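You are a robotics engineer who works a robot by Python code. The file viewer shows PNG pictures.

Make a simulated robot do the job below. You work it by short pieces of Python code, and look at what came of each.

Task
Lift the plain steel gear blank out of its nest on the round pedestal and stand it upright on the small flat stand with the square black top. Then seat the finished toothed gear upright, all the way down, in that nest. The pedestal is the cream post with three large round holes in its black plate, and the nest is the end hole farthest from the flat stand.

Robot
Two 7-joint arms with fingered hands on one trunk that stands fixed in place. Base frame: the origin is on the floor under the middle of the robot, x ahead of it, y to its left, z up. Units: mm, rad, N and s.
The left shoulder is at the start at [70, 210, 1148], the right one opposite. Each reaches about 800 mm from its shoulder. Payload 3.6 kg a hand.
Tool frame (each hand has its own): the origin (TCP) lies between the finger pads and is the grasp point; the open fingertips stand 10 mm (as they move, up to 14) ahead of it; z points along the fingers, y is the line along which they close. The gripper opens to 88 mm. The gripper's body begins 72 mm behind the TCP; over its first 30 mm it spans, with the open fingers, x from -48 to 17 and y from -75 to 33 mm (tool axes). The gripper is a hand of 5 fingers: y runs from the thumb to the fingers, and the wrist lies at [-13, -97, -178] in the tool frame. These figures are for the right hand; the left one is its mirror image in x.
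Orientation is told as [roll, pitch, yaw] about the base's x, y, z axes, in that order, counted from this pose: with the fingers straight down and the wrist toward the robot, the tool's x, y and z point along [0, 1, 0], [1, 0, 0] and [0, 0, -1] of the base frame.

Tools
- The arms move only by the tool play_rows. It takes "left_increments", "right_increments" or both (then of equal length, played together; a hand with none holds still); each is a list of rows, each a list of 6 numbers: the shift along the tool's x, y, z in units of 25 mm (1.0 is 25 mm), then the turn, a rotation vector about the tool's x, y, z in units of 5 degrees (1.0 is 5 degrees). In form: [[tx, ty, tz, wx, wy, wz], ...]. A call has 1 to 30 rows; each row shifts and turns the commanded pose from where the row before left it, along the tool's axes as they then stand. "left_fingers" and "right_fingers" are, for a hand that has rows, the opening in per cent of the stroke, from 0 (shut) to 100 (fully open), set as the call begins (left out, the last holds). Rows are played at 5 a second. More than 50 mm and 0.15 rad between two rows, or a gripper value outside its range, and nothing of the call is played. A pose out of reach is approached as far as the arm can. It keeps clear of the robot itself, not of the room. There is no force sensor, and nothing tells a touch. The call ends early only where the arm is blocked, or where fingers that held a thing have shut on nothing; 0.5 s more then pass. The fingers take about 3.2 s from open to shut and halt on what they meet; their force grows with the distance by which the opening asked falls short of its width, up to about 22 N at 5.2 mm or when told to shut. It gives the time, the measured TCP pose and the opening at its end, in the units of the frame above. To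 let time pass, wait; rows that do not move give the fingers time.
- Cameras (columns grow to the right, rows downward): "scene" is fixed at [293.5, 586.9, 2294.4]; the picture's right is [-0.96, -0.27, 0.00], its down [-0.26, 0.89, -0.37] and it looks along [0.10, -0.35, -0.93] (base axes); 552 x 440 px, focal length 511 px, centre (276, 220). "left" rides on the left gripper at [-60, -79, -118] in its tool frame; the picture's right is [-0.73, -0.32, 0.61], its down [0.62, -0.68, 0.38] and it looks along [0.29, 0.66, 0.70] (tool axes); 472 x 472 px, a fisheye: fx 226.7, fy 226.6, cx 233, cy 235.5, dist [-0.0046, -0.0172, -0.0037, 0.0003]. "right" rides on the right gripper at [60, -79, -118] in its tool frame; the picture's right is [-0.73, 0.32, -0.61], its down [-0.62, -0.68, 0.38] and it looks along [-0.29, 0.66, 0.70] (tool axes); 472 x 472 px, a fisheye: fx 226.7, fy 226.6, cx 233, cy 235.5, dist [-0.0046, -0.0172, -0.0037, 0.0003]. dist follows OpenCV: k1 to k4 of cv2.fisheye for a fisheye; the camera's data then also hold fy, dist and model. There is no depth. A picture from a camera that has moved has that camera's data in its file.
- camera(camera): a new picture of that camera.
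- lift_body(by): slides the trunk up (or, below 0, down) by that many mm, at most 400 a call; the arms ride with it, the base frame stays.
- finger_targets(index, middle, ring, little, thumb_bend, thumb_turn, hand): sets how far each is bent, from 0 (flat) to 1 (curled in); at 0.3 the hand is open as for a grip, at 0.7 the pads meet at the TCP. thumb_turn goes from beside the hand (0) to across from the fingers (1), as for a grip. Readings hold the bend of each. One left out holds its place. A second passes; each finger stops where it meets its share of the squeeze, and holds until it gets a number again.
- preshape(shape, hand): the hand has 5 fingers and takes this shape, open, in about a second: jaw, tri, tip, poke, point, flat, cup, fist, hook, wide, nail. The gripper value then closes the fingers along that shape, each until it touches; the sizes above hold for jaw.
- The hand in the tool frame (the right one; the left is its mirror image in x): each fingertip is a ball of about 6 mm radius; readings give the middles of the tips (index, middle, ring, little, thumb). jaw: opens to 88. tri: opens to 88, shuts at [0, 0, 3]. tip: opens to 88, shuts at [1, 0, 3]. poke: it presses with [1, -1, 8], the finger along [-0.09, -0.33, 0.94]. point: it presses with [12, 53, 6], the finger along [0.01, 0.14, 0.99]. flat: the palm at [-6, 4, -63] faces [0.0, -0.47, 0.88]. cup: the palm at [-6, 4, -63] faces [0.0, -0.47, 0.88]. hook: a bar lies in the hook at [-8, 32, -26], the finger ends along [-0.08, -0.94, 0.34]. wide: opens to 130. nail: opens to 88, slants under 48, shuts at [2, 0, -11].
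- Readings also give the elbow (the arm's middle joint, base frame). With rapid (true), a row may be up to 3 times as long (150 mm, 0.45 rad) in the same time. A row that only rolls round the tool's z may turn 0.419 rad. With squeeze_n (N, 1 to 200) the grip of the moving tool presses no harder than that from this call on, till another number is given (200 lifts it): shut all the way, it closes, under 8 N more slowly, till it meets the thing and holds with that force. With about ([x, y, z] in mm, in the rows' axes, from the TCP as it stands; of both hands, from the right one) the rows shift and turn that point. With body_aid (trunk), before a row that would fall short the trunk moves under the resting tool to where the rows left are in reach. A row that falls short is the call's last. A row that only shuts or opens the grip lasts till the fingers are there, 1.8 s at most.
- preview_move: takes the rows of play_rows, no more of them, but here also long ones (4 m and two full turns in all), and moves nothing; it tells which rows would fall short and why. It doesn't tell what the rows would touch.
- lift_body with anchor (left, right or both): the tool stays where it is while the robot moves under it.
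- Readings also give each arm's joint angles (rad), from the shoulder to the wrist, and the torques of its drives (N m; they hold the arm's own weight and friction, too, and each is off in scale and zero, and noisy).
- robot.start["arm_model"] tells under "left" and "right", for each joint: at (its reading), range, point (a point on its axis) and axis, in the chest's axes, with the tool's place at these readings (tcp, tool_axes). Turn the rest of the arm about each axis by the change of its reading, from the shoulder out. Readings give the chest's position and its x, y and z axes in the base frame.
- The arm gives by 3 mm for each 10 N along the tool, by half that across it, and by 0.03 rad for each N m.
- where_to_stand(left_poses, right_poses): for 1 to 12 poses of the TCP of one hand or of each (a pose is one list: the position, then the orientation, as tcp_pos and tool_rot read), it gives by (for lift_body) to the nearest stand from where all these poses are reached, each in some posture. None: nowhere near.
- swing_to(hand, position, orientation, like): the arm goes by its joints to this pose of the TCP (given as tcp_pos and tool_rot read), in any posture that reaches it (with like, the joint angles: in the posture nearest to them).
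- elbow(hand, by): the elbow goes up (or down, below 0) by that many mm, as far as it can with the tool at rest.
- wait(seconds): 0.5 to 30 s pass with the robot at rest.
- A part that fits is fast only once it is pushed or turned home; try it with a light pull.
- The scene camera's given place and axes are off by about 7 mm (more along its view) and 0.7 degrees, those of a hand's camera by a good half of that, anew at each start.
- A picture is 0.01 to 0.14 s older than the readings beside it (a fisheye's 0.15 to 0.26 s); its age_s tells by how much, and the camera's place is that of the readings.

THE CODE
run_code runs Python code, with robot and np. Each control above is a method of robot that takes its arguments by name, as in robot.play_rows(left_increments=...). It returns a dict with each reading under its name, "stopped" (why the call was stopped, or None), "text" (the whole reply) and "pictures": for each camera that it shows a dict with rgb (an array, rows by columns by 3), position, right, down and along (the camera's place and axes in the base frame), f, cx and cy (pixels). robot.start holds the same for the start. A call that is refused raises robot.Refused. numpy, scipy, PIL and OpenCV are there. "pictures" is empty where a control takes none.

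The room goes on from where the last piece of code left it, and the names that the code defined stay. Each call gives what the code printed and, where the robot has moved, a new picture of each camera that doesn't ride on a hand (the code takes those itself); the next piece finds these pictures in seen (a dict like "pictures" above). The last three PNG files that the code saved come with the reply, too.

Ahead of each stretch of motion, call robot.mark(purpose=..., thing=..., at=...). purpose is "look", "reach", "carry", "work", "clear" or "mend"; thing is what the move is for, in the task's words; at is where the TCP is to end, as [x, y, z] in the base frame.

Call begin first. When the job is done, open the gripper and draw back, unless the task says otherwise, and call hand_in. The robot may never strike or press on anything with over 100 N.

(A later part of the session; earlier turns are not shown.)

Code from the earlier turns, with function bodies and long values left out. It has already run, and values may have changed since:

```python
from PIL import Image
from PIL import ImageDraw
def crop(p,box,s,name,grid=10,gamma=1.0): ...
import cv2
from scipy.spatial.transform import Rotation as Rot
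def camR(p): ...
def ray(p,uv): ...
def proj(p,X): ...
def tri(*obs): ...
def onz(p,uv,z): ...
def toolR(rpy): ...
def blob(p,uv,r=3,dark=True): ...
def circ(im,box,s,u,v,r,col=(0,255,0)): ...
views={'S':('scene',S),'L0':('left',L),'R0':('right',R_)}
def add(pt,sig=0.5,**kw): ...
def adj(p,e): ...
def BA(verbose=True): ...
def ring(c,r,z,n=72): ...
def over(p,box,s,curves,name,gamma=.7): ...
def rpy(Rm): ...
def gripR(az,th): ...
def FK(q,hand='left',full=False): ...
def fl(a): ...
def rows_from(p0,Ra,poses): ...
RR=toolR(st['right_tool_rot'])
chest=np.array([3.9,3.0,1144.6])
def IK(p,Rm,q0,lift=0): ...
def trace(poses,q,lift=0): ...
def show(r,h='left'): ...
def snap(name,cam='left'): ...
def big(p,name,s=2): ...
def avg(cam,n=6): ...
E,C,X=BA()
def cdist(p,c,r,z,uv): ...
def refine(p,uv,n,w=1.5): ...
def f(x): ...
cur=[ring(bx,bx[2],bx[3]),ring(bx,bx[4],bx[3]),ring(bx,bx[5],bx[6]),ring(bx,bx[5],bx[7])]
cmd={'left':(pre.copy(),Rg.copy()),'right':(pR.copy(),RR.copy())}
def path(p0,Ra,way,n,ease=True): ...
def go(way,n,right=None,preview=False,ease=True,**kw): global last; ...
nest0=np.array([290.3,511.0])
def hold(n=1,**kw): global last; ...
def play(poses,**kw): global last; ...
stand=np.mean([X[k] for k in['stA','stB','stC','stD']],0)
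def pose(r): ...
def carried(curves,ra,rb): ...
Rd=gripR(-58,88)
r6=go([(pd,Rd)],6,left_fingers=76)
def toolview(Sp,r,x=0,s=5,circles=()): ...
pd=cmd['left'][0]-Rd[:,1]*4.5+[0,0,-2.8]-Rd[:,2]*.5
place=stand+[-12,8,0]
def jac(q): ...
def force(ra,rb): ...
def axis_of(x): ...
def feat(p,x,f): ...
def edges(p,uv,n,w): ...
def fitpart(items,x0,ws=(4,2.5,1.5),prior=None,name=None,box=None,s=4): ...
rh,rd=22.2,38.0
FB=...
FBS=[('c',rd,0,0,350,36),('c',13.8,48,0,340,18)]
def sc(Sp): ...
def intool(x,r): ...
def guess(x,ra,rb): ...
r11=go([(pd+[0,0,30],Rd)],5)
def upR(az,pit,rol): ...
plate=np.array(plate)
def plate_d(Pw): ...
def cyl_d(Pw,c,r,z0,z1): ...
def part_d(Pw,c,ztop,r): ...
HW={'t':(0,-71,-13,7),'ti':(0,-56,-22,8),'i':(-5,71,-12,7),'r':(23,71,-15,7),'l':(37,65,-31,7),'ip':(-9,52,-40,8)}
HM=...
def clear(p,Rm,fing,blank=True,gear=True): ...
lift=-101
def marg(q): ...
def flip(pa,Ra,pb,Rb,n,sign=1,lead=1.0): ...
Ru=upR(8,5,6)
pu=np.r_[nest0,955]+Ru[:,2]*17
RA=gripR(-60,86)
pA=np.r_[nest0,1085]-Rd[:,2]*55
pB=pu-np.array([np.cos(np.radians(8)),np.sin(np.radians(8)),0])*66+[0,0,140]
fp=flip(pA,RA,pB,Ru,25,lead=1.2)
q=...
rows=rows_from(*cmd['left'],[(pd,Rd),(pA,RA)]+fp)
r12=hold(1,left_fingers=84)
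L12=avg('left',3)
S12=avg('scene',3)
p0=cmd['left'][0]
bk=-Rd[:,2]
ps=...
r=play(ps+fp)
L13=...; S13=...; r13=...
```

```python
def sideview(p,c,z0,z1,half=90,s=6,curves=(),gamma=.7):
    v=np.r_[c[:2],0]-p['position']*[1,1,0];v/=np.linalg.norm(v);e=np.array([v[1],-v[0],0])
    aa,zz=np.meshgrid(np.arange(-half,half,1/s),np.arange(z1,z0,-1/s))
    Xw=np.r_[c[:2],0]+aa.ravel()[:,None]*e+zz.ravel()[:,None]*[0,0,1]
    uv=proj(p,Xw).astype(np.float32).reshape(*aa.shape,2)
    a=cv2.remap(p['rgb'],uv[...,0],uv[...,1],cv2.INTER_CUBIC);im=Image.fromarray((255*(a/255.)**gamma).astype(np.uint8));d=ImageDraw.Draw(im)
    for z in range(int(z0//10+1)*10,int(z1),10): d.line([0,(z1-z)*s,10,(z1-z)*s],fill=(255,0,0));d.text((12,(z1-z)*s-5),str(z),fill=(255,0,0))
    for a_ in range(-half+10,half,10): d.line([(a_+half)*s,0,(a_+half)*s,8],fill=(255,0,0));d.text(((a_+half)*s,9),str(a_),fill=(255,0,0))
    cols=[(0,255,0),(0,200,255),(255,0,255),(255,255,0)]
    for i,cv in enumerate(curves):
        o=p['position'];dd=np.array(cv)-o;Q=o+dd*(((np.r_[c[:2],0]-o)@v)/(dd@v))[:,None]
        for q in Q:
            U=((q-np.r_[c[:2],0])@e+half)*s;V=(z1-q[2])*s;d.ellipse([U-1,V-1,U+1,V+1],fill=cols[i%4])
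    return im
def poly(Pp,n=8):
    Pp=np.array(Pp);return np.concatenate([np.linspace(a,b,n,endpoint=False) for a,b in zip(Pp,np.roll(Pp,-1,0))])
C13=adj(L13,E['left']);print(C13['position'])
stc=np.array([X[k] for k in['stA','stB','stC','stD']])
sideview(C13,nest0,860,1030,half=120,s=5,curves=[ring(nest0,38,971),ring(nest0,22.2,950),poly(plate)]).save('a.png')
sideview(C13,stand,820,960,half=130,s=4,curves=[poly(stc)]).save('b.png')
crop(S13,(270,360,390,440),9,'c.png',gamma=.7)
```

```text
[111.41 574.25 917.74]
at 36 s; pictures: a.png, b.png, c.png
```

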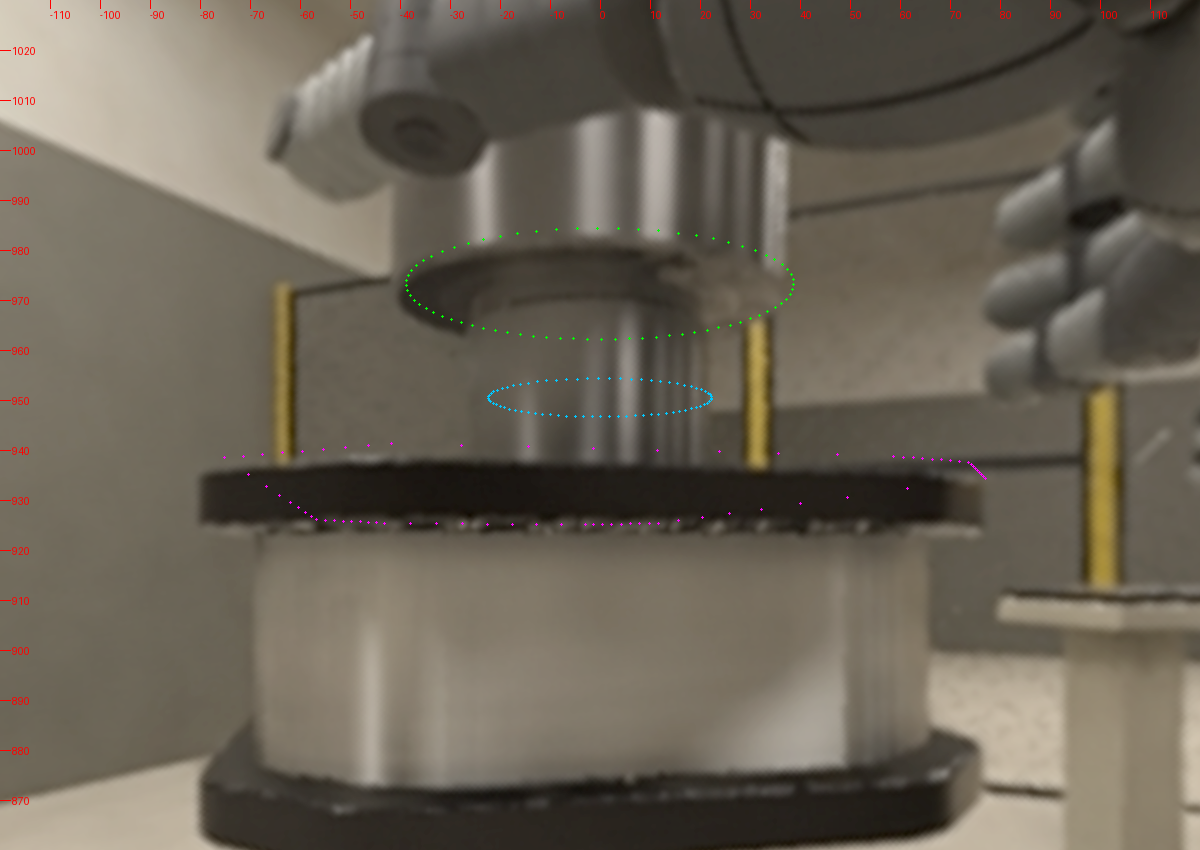

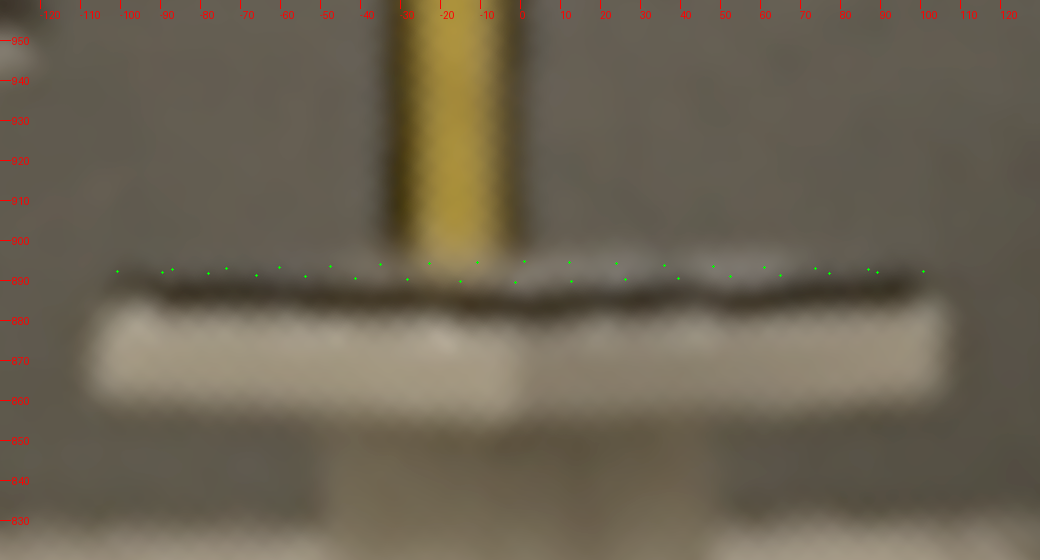

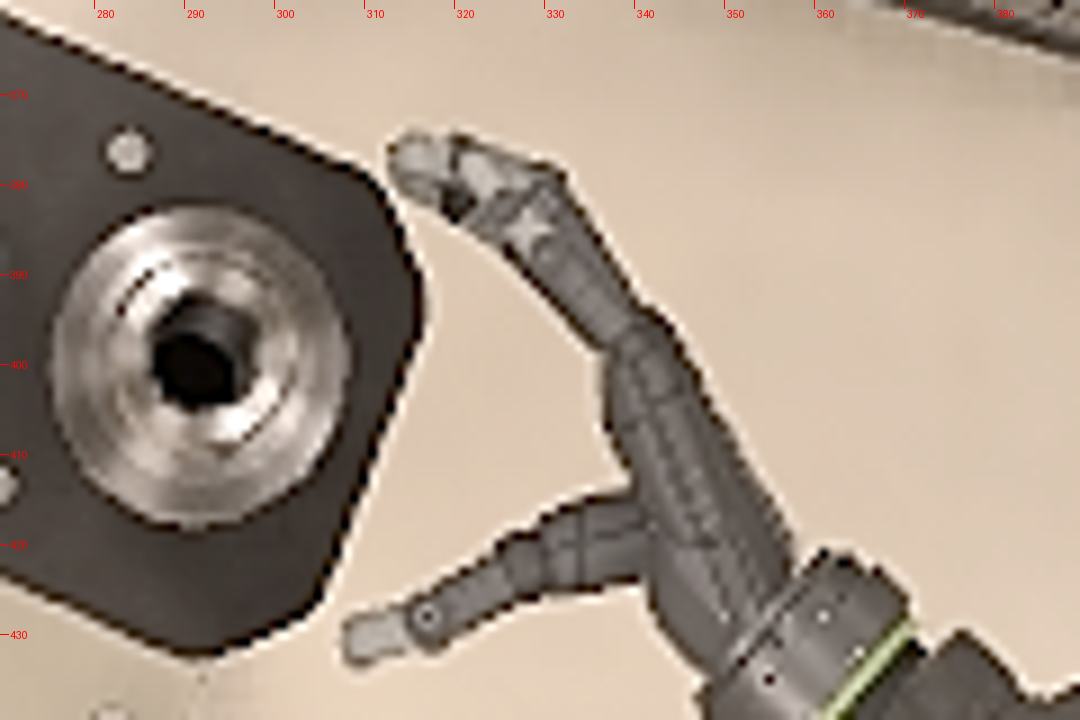

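```python
toolview(S13,r13,x=25,s=7,circles=[(0,-18,38),(0,-18,22.2),(0,-16,41.5)]).save('a.png')
FU=[('s',rd,-40,-25,1,6),('s',rd,-40,-25,-1,6),('s',rh,-74,-52,1,8),('s',rh,-74,-52,-1,8),('c',rd,-43.5,-135,135,28)]
x13,im=fitpart([(C13,FU,.5)],[291,513.5,1012,0,0],prior=[20,20,20,.01,.01],name='b.png',box=(190,240,320,370),s=7)
x13s,im=fitpart([(sc(S13),FBS,.4)],[290.3,511,1014,0,0],prior=[20,20,.01,.2,.2])
Ru=upR(8,4,3);nest1=np.array([290.3,511.8]);pu=np.r_[nest1,0]+Ru[:,2]*17.5;pu[2]=952
print(pu,clear(pu,Ru,HW))
go([(pu-Ru[:,2]*[50,50,0]+[0,0,1],Ru),(pu,Ru)],10,preview=True)
```

```text
pos [ 298.6   512.48 1014.2 ] tilt deg [0.12 0.4 ] res [0.7, 0.5, -0.2, 0.9, -0.2]
pos [ 290.51  511.98 1014.  ] tilt deg [-0.85 -0.65] res [0.0, -0.2]
[307.59 514.23 952.  ] plate:ip 1 blank:tm 2 gear:r 87 cam-plate 55
max step 11.286712704648275 0.023317051745651185
every row is in reach
at 36 s; pictures: scene, a.png, b.png
```

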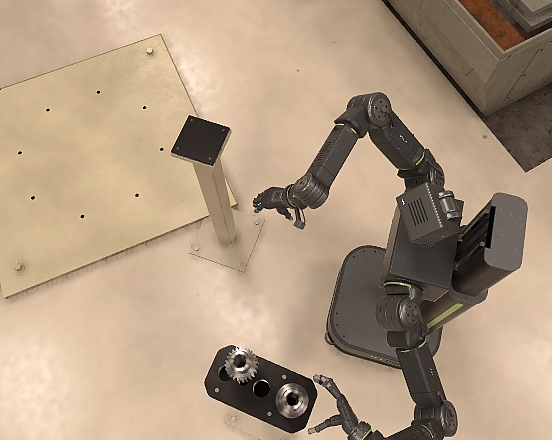

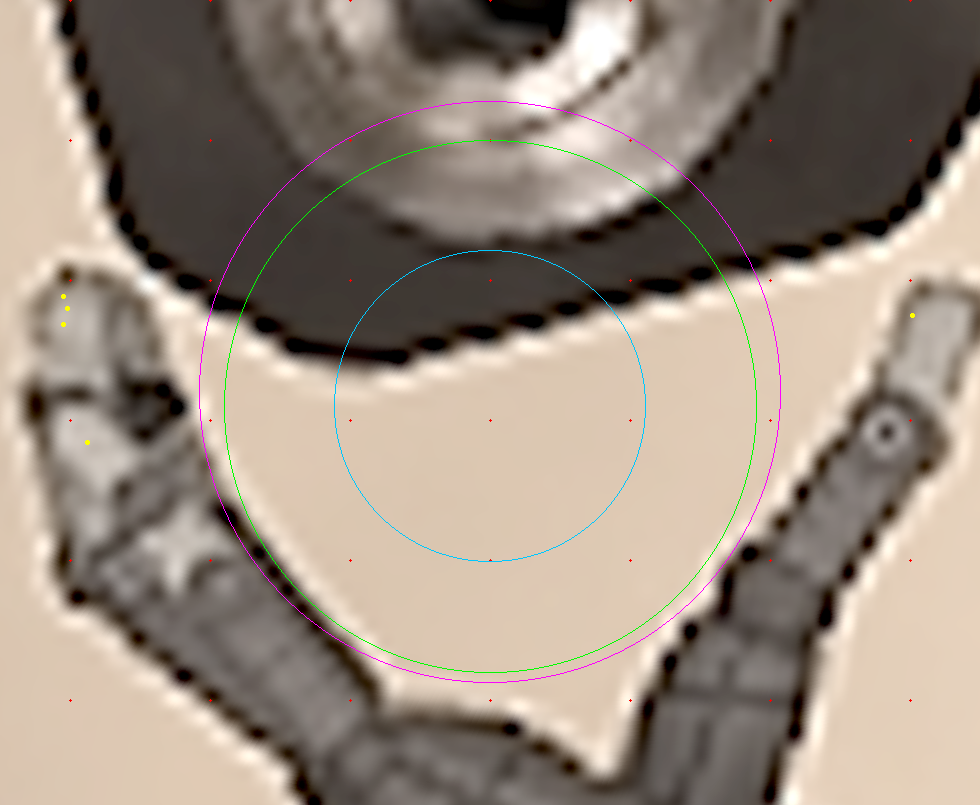

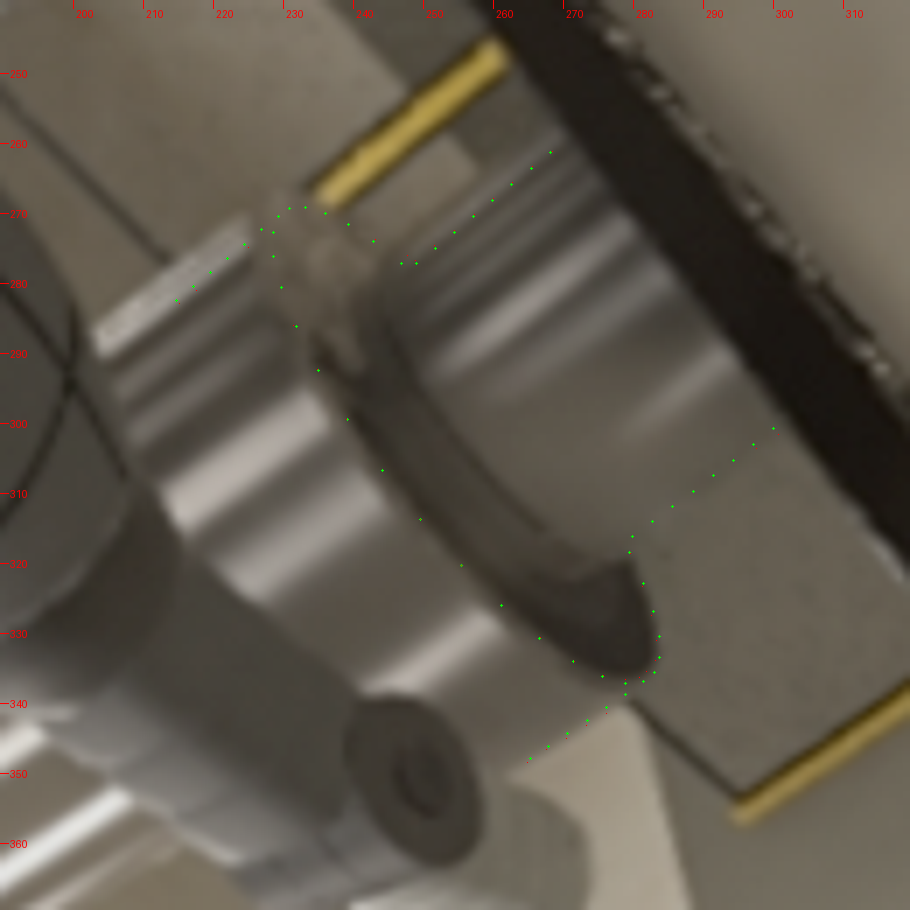

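```python
r14=go([(pu-Ru[:,2]*[50,50,0]+[0,0,2],Ru),(pu+[0,0,.5],Ru)],10,left_fingers=95);print(force(r13,r14))
L14=avg('left');S14=avg('scene');views['L14']=('left',L14);C14=adj(L14,E['left']);print(C14['position'])
sideview(C14,nest0,890,1030,half=110,s=6,curves=[ring(nest0,38,971),ring(nest0,22.2,950),poly(plate)]).save('a.png')
toolview(S14,r14,x=35,s=7,circles=[(-2,-20,38)]).save('b.png')
```

```text
t 38.4 stopped None
  tcp_pos [306.7, 514.8, 952.7]
  tool_rot [1.501, 0.043, -1.44]
  width 124.8
  bend [0.17, 0.18, 0.15, 0.05, 0.0, 1.0]
  fingertips [[-5.8, 67.8, -10.7], [8.9, 68.5, -9.5], [23.3, 68.7, -11.7], [37.1, 62.9, -26.9], [0.4, -68.2, -10.1]]
  joint angles [2.248, 2.297, -1.494, 1.948, 2.414, -1.185, -2.318]
  joint torques [-1.93, -8.6, 4.73, 0.81, 0.4, 0.62, -0.02]
  elbow [-74.8, 459.3, 802.1]
  chest [0.4, 2.4, 913.7]
   left joints allow a turn about the tool's z of [1.571, -1.222]
  err [-0.89  0.57  0.2 ] [-0.52 -0.08 -0.3 ]
(array([ 0.35, -0.21,  0.97]), array([ 2.42, -1.07,  0.07, -0.19, -0.19, -0.19,  0.03]))
[178.38 581.59 901.28]
at 38 s; pictures: scene, a.png, b.png
```

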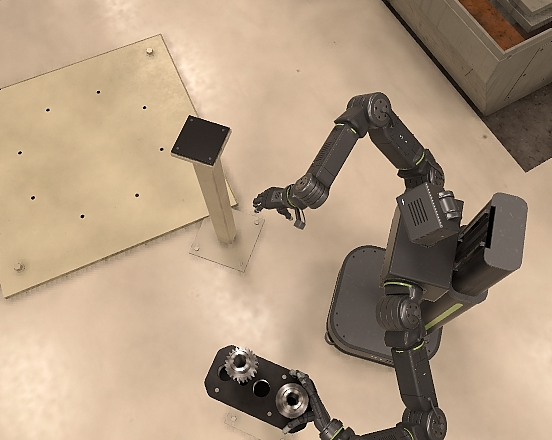

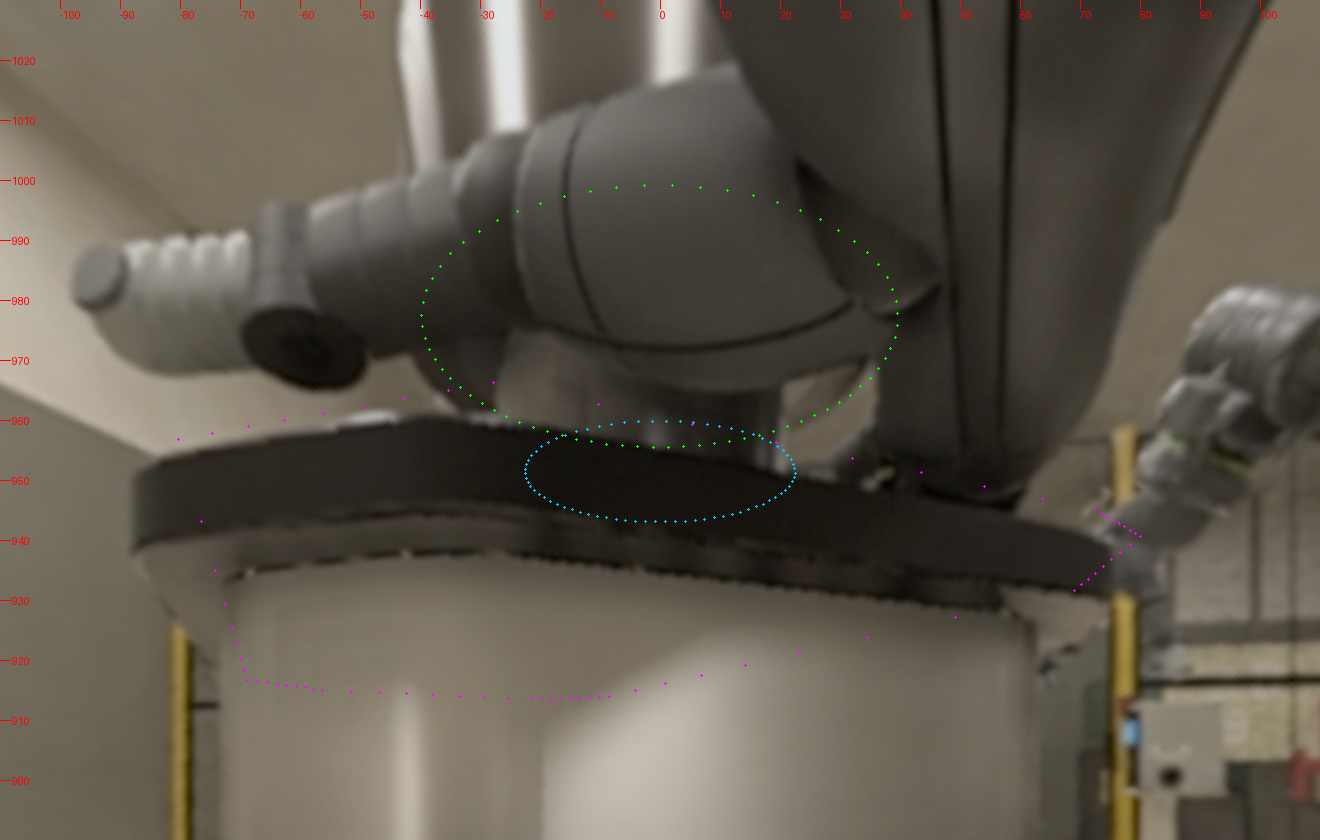

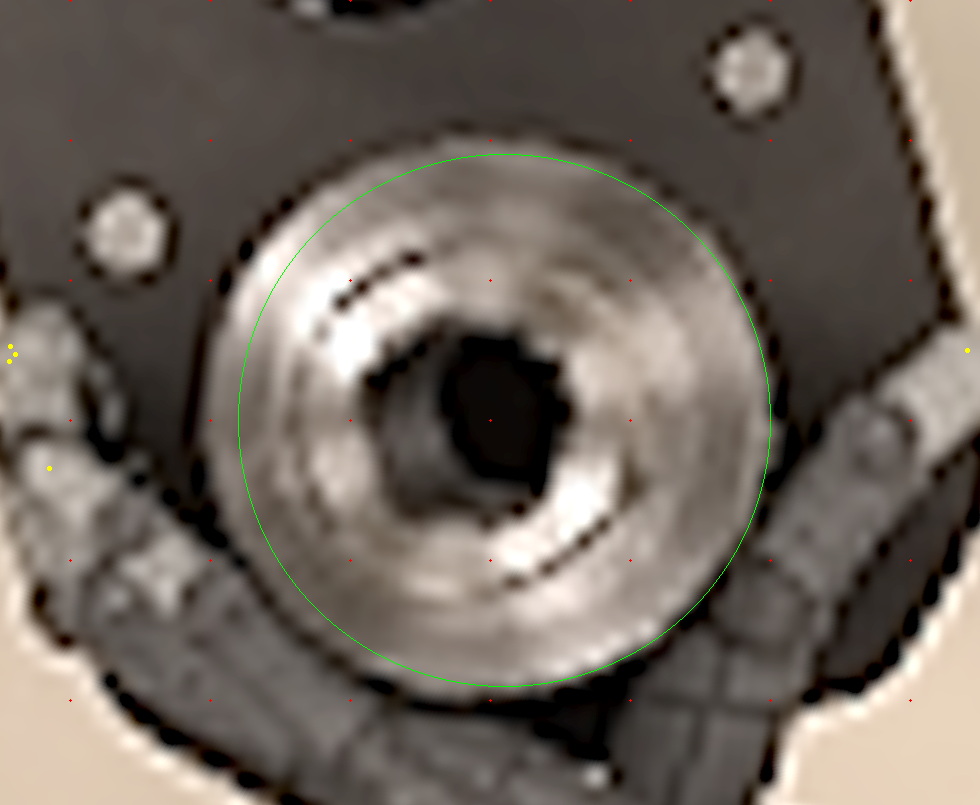

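```python
r15=robot.finger_targets(index=0.68,middle=0.68,thumb_bend=0.68,hand='left');show(r15);print(force(r14,r15))
L15=avg('left',3);S15=avg('scene',3);C15=adj(L15,E['left'])
sideview(C15,nest0,890,1030,half=110,s=6,curves=[ring(nest0,38,971),ring(nest0,22.2,950)]).save('a.png')
toolview(S15,r15,x=35,s=7,circles=[(-2,-20,38)]).save('b.png')
```

```text
t 39.7 stopped None
  tcp_pos [306.2, 518.6, 952.9]
  tool_rot [1.501, 0.042, -1.439]
  width 41.4
  bend [0.43, 0.4, 0.15, 0.03, 0.34, 1.0]
  fingertips [[-7.0, 35.2, 4.8], [10.3, 38.1, 5.2], [23.3, 68.7, -11.7], [37.8, 63.1, -28.9], [12.1, -18.7, 3.4]]
  joint angles [2.248, 2.295, -1.494, 1.943, 2.414, -1.189, -2.32]
  joint torques [-2.95, -10.06, 4.2, 4.47, 1.36, -0.36, 0.13]
  elbow [-73.4, 458.9, 801.0]
  chest [0.4, 3.3, 913.5]
(array([ 0.48, -8.2 , -0.7 ]), array([-0.84,  0.24,  0.41,  0.51, -0.1 ,  0.06,  0.05]))
at 40 s; pictures: scene, a.png, b.png
```

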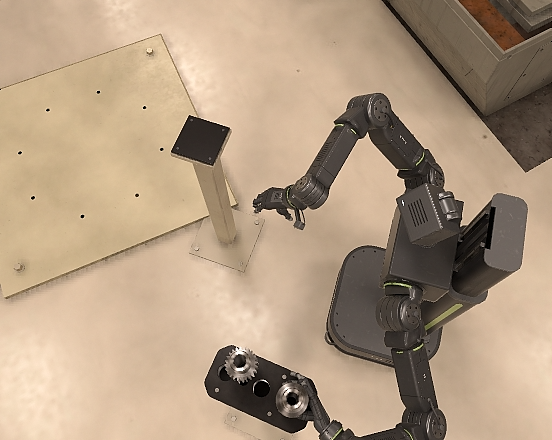

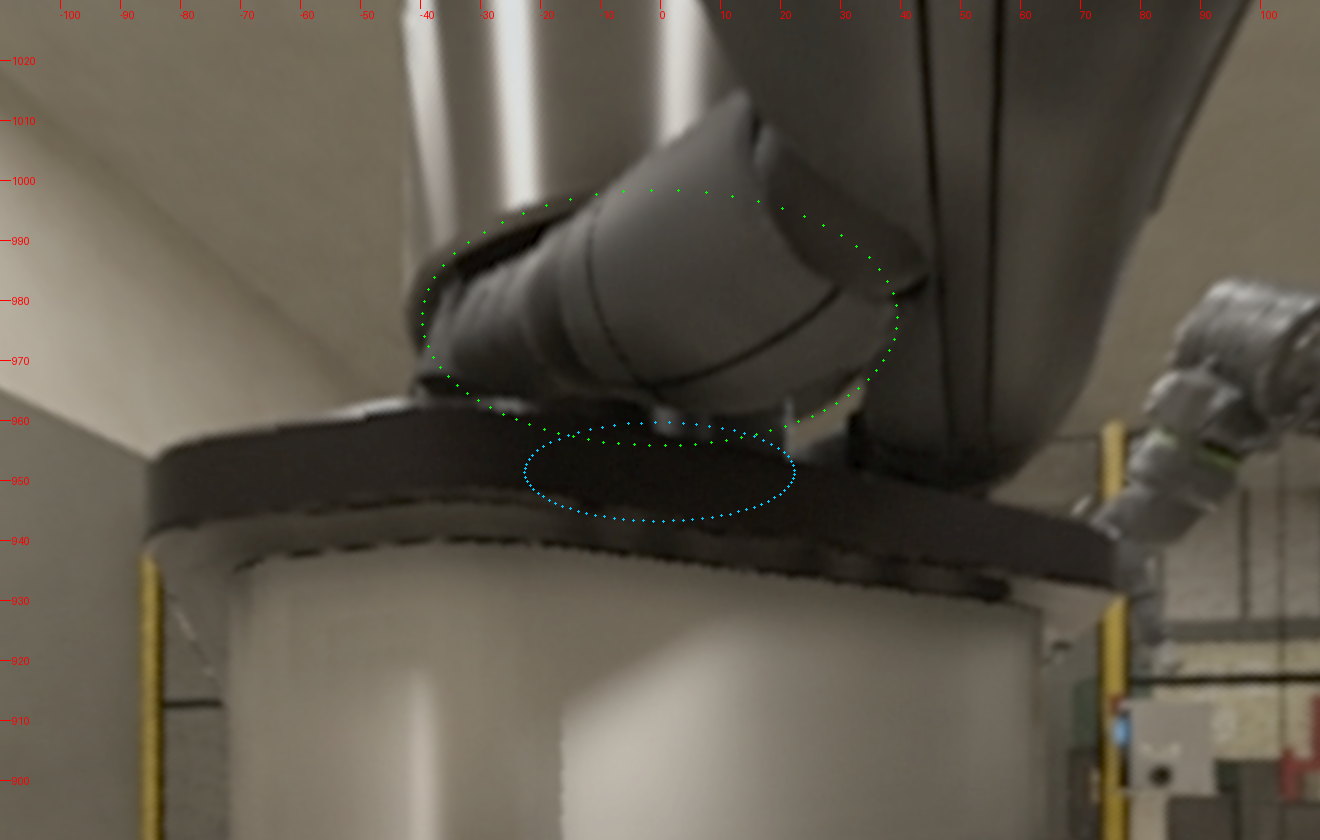

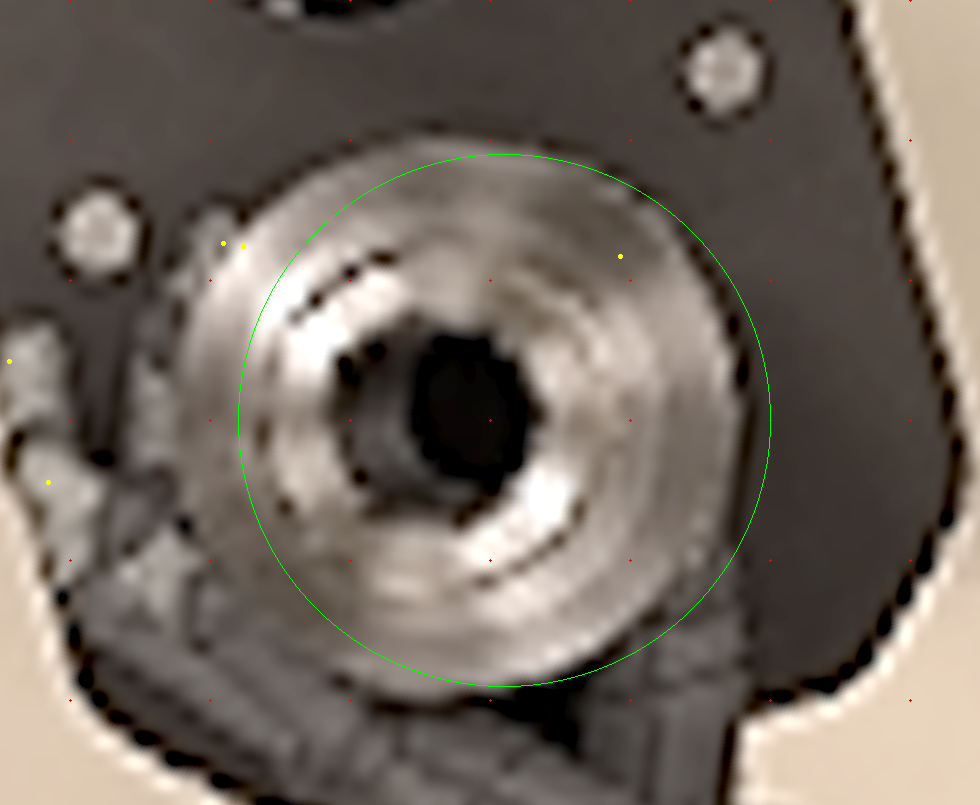

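```python
r16=robot.wait(seconds=0.5);show(r16);print(force(r14,r16))
L16=avg('left',3);S16=avg('scene',3);C16=adj(L16,E['left'])
sideview(C16,nest0,890,1030,half=110,s=6,curves=[ring(nest0,38,971),ring(nest0,22.2,950)]).save('a.png')
toolview(S16,r16,x=10,s=7,circles=[(0,-17,22.2)]).save('b.png')
```

```text
t 40.2 stopped None
  tcp_pos [307.8, 516.2, 953.5]
  tool_rot [1.5, 0.041, -1.444]
  width 37.6
  bend [0.48, 0.54, 0.15, 0.04, 0.36, 1.0]
  fingertips [[-5.7, 28.5, 5.3], [10.1, 21.4, 6.6], [23.3, 68.7, -11.7], [37.8, 63.1, -28.9], [11.2, -21.3, 3.5]]
  joint angles [2.25, 2.295, -1.496, 1.943, 2.416, -1.189, -2.321]
  joint torques [-1.97, -8.93, 4.63, 3.14, 1.0, 0.22, -0.06]
  elbow [-74.9, 458.6, 802.2]
  chest [0.3, 2.6, 913.3]
(array([ 0.09, -4.52,  0.47]), array([-0.15,  0.73,  0.11,  0.59, -0.08,  0.06, -0.07]))
at 40 s; pictures: scene, a.png, b.png
```

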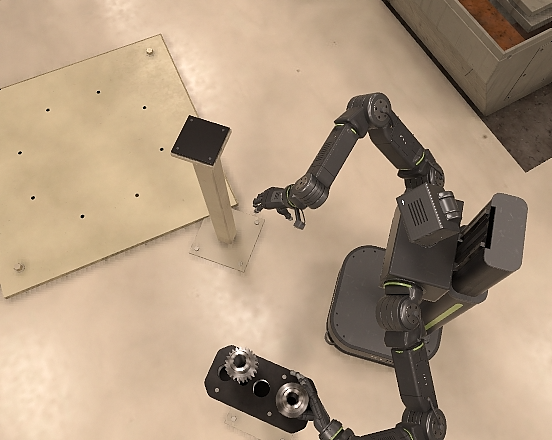

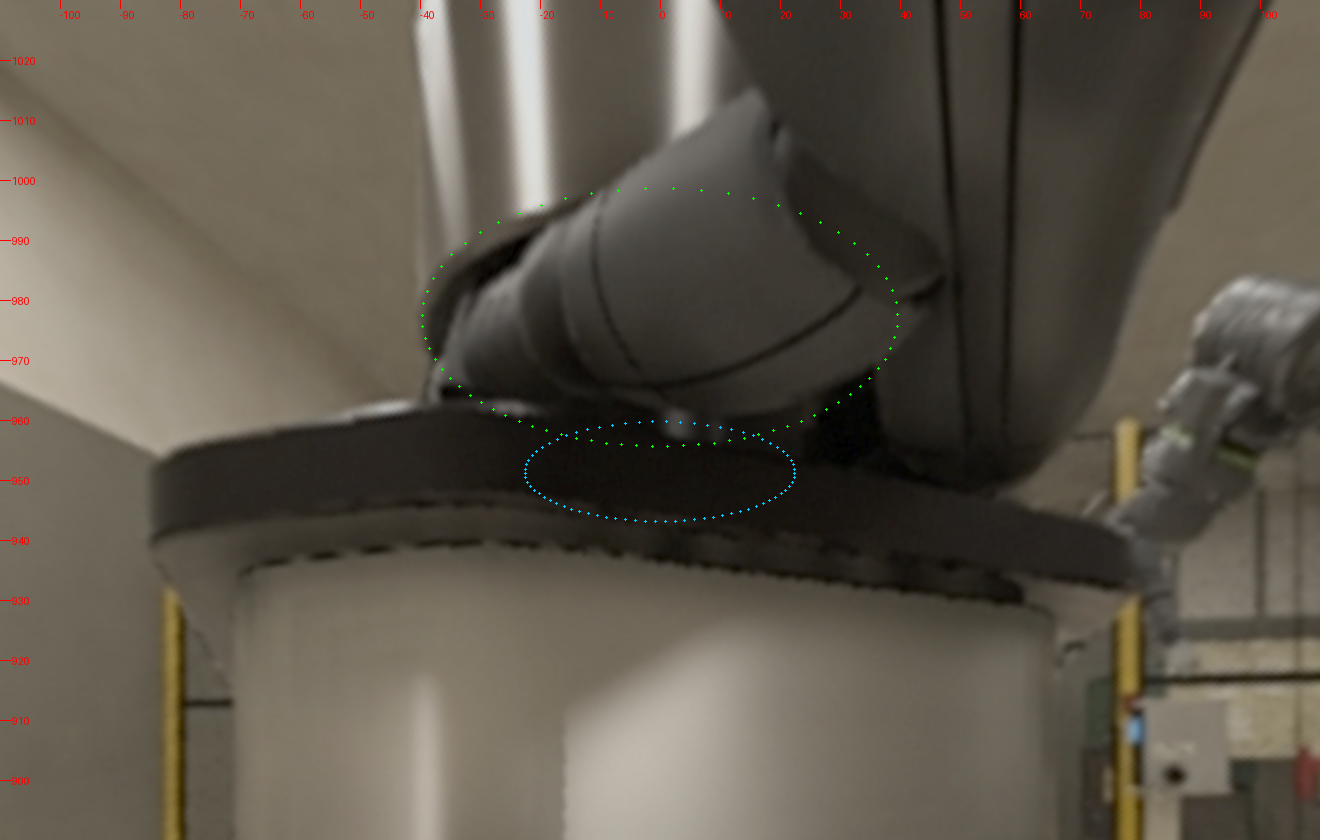

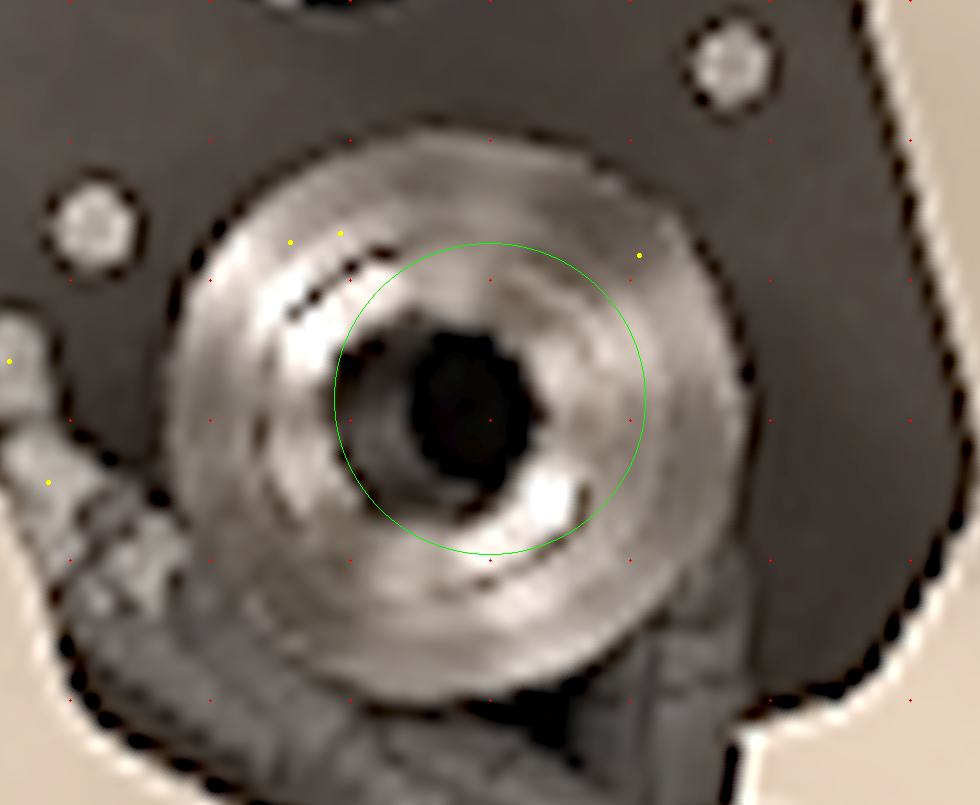

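```python
G=np.array([15,1,-18.])
def at(Gw,Rm): return (np.array(Gw,float)-Rm@G,Rm)
G0=cmd['left'][0]+cmd['left'][1]@G;print(G0)
robot.mark(purpose='carry',thing='plain steel gear blank',at=fl(at(place+[0,0,82],upR(0,-2,4))[0]))
r17=go([at(G0+[0,0,8],upR(8,2.5,3.3)),at(G0+[0,0,25],upR(8,-2,4))],8);print(force(r14,r17))
L17=avg('left',3);S17=avg('scene',3);C17=adj(L17,E['left'])
p,Rm=pose(r17);Gw=p+Rm@G;print(Gw)
sideview(C17,nest0,900,1040,half=110,s=6,curves=[ring(Gw,38,Gw[2]),ring(Gw,22.2,950)]).save('a.png')
x17,im=fitpart([(sc(S17),FBS,.4)],[*Gw[:2],Gw[2]+44,0,0],prior=[20,20,.01,.2,.2],name='b.png',box=(260,370,330,435),s=12)
```

```text
[291.09 510.11 968.65]
t 42.2 stopped None
  tcp_pos [308.9, 518.2, 979.0]
  tool_rot [1.61, 0.073, -1.427]
  width 34.3
  bend [0.48, 0.57, 0.15, 0.02, 0.37, 1.0]
  fingertips [[-5.7, 28.5, 5.3], [7.9, 18.8, 5.8], [23.3, 68.7, -11.7], [37.8, 63.3, -30.5], [3.8, -19.3, 5.4]]
  joint angles [2.297, 2.279, -1.475, 1.953, 2.419, -1.152, -2.36]
  joint torques [3.97, -15.82, 13.26, 1.44, 3.38, 5.35, -0.52]
  elbow [-66.4, 461.9, 797.0]
  chest [2.1, 4.0, 912.9]
   left joints allow a turn about the tool's z of [1.571, -1.222]
  err [-0.23  3.49 -0.39] [ 0.22 -0.21  0.08]
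(array([ 4.9 , -0.54, 28.76]), array([-0.56, -0.22,  0.08, -0.17,  0.1 ,  0.13,  0.4 ]))
[290.81 513.52 993.17]
pos [ 290.84  511.24 1037.17] tilt deg [-1.12 -1.36] res [-0.0, 0.1]
at 42 s; pictures: scene, a.png, b.png
```

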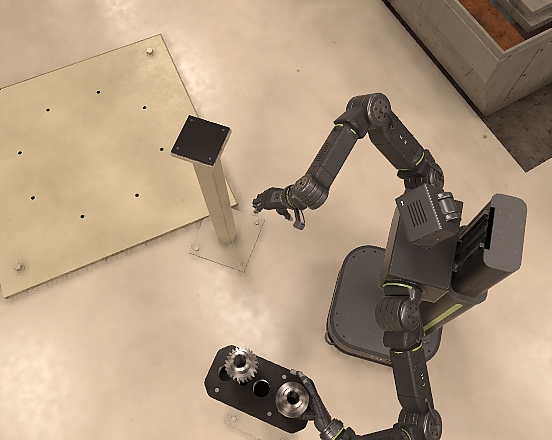

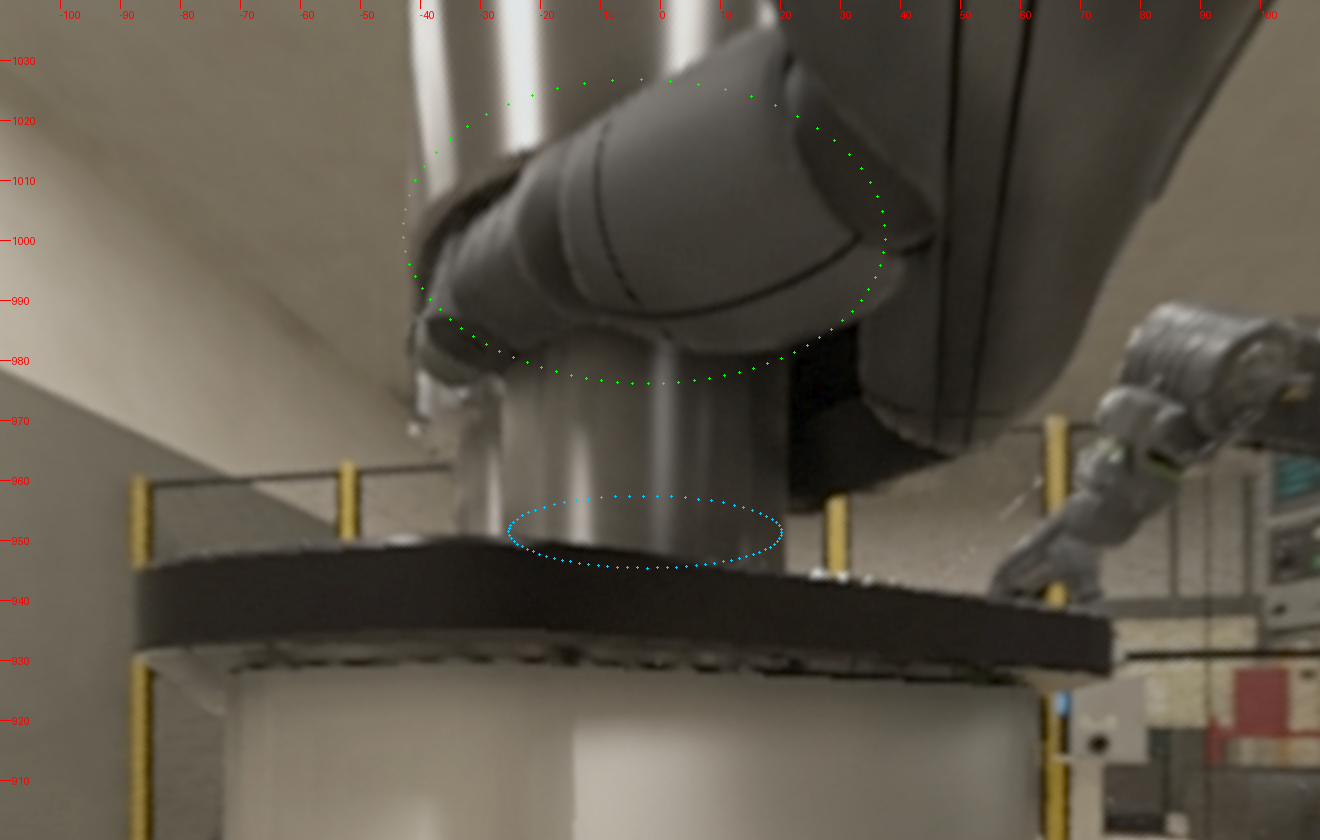

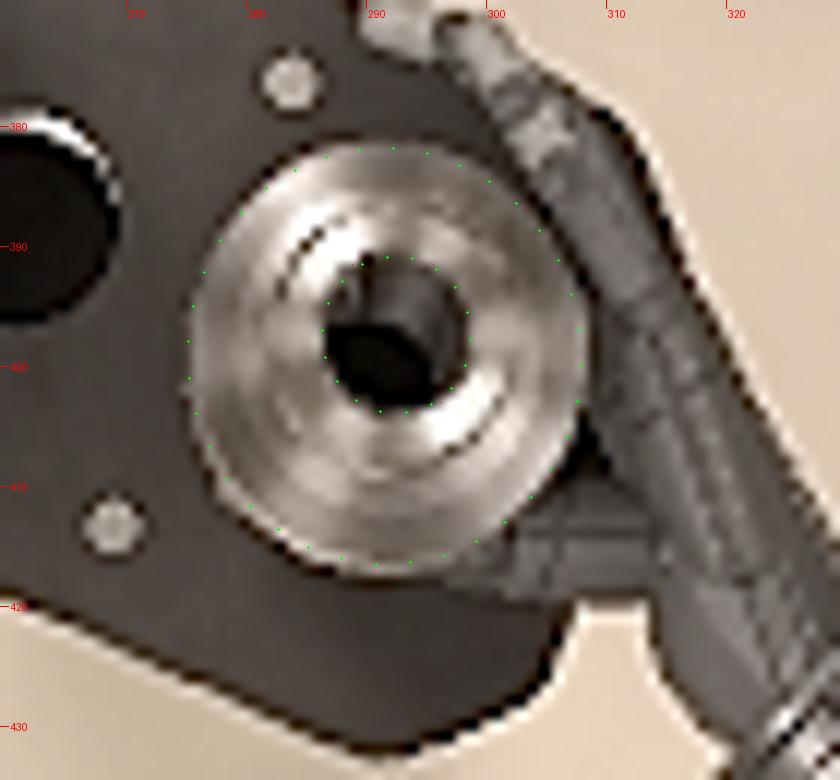

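```python
lift=-234
HG={'t':(4,-19,5,7),'ti':(3,-31,-12,9),'i':(-6,28,5,7),'m':(8,19,6,7),'r':(23,69,-12,7),'l':(38,63,-30,7),'ip':(-9,33,-30,8),'bot':(-55,1,-18,24),'disc':(35,1,-18,44)}
Rr2=Rot.from_euler('z',np.radians(15)).as_matrix()@RR
def carry_way(off,azs):
    return [at([290.8,511.3,1020],upR(8,-2,4)),at([291,511,1048],upR(8,-2,4)),at([315,425,1075],upR(5,-2,4)),at([395,320,1080],upR(0,-2,4)),at([500,185,1070],upR(0,-2,4)),at([630,15,1045],upR(azs,-2,4)),at(stand+[*off,82+28],upR(azs,-2,4))]
cmd['right']=(np.array(r17['right_tcp_pos']),toolR(r17['right_tool_rot']));print(cmd['right'][0])
rway=[([470,-360,960],Rr2)]
q=np.array(r17['left_joint angles'])
ps=path(*cmd['left'],carry_way((-16,10),0),30)
for p,Rm in ps[::2]+ps[-1:]:
    q,e=IK(p,Rm,q,lift);print(p.round(),q,round(e,1),round(marg(q),2),clear(p,Rm,HG,False),(FK(q,full=True)[2][3]+chest+[0,0,lift]).round())
for off in [(-24,16),(-18,12),(-12,8)]:
    go(carry_way(off,0),30,right=rway,preview=True)
```

```text
[472.1  46.3 967.7]
[309. 515. 984.] [ 2.32  2.26 -1.47  1.94  2.4  -1.17 -2.33] 0.0 0.25 plate:bot -30 gear:disc 56 cam-plate 49 [-57. 466. 796.]
[ 309.  516. 1019.] [ 2.27  2.18 -1.37  1.9   2.41 -1.17 -2.26] 0.0 0.24 plate:bot 6 gear:disc 56 cam-plate 53 [-49. 479. 818.]
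[ 317.  481. 1053.] [ 2.27  2.11 -1.31  1.96  2.37 -1.13 -2.1 ] 0.0 0.28 plate:bot 39 gear:disc 46 cam-plate 55 [-35. 489. 832.]
[ 342.  411. 1062.] [ 2.33  2.04 -1.36  2.15  2.28 -0.99 -1.92] 0.0 0.37 plate:cam 44 gear:t 41 cam-plate 44 [-14. 498. 838.]
[ 384.  357. 1065.] [ 2.29  1.91 -1.44  2.22  2.2  -0.81 -1.83] 0.0 0.3 plate:cam 43 gear:ti 48 cam-plate 43 [ 13. 510. 865.]
[ 428.  303. 1065.] [ 2.1   1.75 -1.37  2.26  2.01 -0.61 -1.65] 0.0 0.25 plate:cam 56 gear:cam 76 cam-plate 56 [ 47. 519. 904.]
[ 470.  249. 1062.] [ 1.88  1.54 -1.24  2.27  1.62 -0.52 -1.29] 0.0 0.24 plate:cam 88 gear:cam 84 cam-plate 88 [103. 517. 932.]
[ 512.  195. 1057.] [ 1.76  1.31 -1.18  2.23  1.23 -0.56 -0.96] 0.0 0.28 plate:cam 128 gear:wrist 103 cam-plate 128 [173. 501. 943.]
[ 554.  141. 1051.] [ 1.69  1.07 -1.16  2.13  0.97 -0.63 -0.8 ] 0.0 0.38 plate:cam 172 gear:wrist 140 cam-plate 172 [241. 468. 943.]
[ 595.   87. 1043.] [ 1.65  0.84 -1.19  1.99  0.8  -0.67 -0.74] 0.0 0.52 plate:wrist 215 gear:wrist 188 cam-plate 219 [294. 423. 941.]
[ 636.   33. 1034.] [ 1.63  0.63 -1.21  1.8   0.69 -0.67 -0.72] 0.0 0.71 plate:wrist 256 gear:wrist 244 cam-plate 272 [335. 371. 937.]
[ 677.  -21. 1023.] [ 1.6   0.42 -1.22  1.57  0.62 -0.63 -0.75] 0.0 0.78 plate:wrist 304 gear:wrist 303 cam-plate 331 [363. 312. 931.]
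[ 717.  -75. 1010.] [ 1.64  0.22 -1.3   1.27  0.58 -0.51 -0.74] 0.0 0.62 plate:wrist 357 gear:wrist 364 cam-plate 392 [377. 250. 940.]
[ 754. -126.  997.] [ 1.72 -0.02 -1.47  0.87  0.66 -0.31 -0.7 ] 0.0 0.38 plate:wrist 410 gear:wrist 423 cam-plate 452 [374. 177. 960.]
[ 773. -153.  989.] [ 1.73 -0.23 -1.54  0.48  1.16 -0.17 -1.16] 0.0 0.17 plate:wrist 440 gear:wrist 455 cam-plate 484 [360. 112. 960.]
[ 775. -157.  988.] [ 1.73 -0.28 -1.54  0.39  1.42 -0.16 -1.43] 0.1 0.12 plate:wrist 443 gear:wrist 459 cam-plate 488 [354.  97. 959.]
max step 42.20097273038022 0.028308753012691465
every row is in reach
max step 42.430928038109826 0.028634788694857385
every row is in reach
max step 42.64388377872523 0.028948761029205017
left hand would fall short: row 29 (row 29: the arm is stretched; short by 3.0 mm and 0.0 rad; the last pose is in reach with the trunk moved by 50.0 mm; with body_aid the robot looks for a place from which the rows are in reach)
at 42 s; pictures: scene
```

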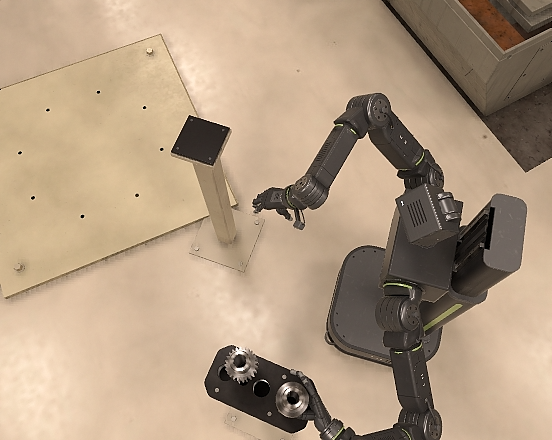

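```python
place=stand+[-22,15,0]
r18=go([at([290.8,510.3,1050],upR(8,-2,4))],7);print(force(r14,r18))
L18=avg('left',3);S18=avg('scene',3);C18=adj(L18,E['left']);views['L18']=('left',L18)
p,Rm=pose(r18);Gw=p+Rm@G;print(Gw,C18['position'])
sideview(C18,nest0,915,1085,half=100,s=6,curves=[ring(Gw,38,Gw[2]),ring(Gw,22.2,Gw[2]-82),ring(nest0,24,932.7)]).save('a.png')
x18,im=fitpart([(sc(S18),FBS,.4)],[*Gw[:2],Gw[2]+42,0,0],prior=[20,20,.01,.2,.2],name='b.png',box=(260,370,330,435),s=12)
```

```text
t 44.0 stopped None
  tcp_pos [309.1, 517.9, 1036.0]
  tool_rot [1.62, 0.065, -1.427]
  width 34.7
  bend [0.48, 0.57, 0.15, 0.02, 0.37, 1.0]
  fingertips [[-5.7, 28.5, 5.3], [7.9, 18.8, 5.8], [23.3, 68.7, -11.7], [37.8, 63.3, -30.5], [3.5, -19.6, 5.5]]
  joint angles [2.258, 2.152, -1.328, 1.883, 2.416, -1.169, -2.232]
  joint torques [4.19, -14.23, 12.98, 0.12, 2.8, 5.23, -0.37]
  elbow [-48.3, 480.9, 826.3]
  chest [2.7, 4.7, 913.6]
   left joints allow a turn about the tool's z of [1.745, -2.269]
  err [0.26 3.   0.26] [-0.15 -0.84  0.04]
(array([ 1.18, -0.29, 26.41]), array([ 0.04, -0.2 , -0.09, -0.25,  0.1 ,  0.14,  0.46]))
[ 290.85  513.32 1050.  ] [186.45 586.12 973.83]
pos [ 289.55  513.12 1092.  ] tilt deg [-3.09 -0.28] res [0.0, 0.0]
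at 44 s; pictures: scene, a.png, b.png
```

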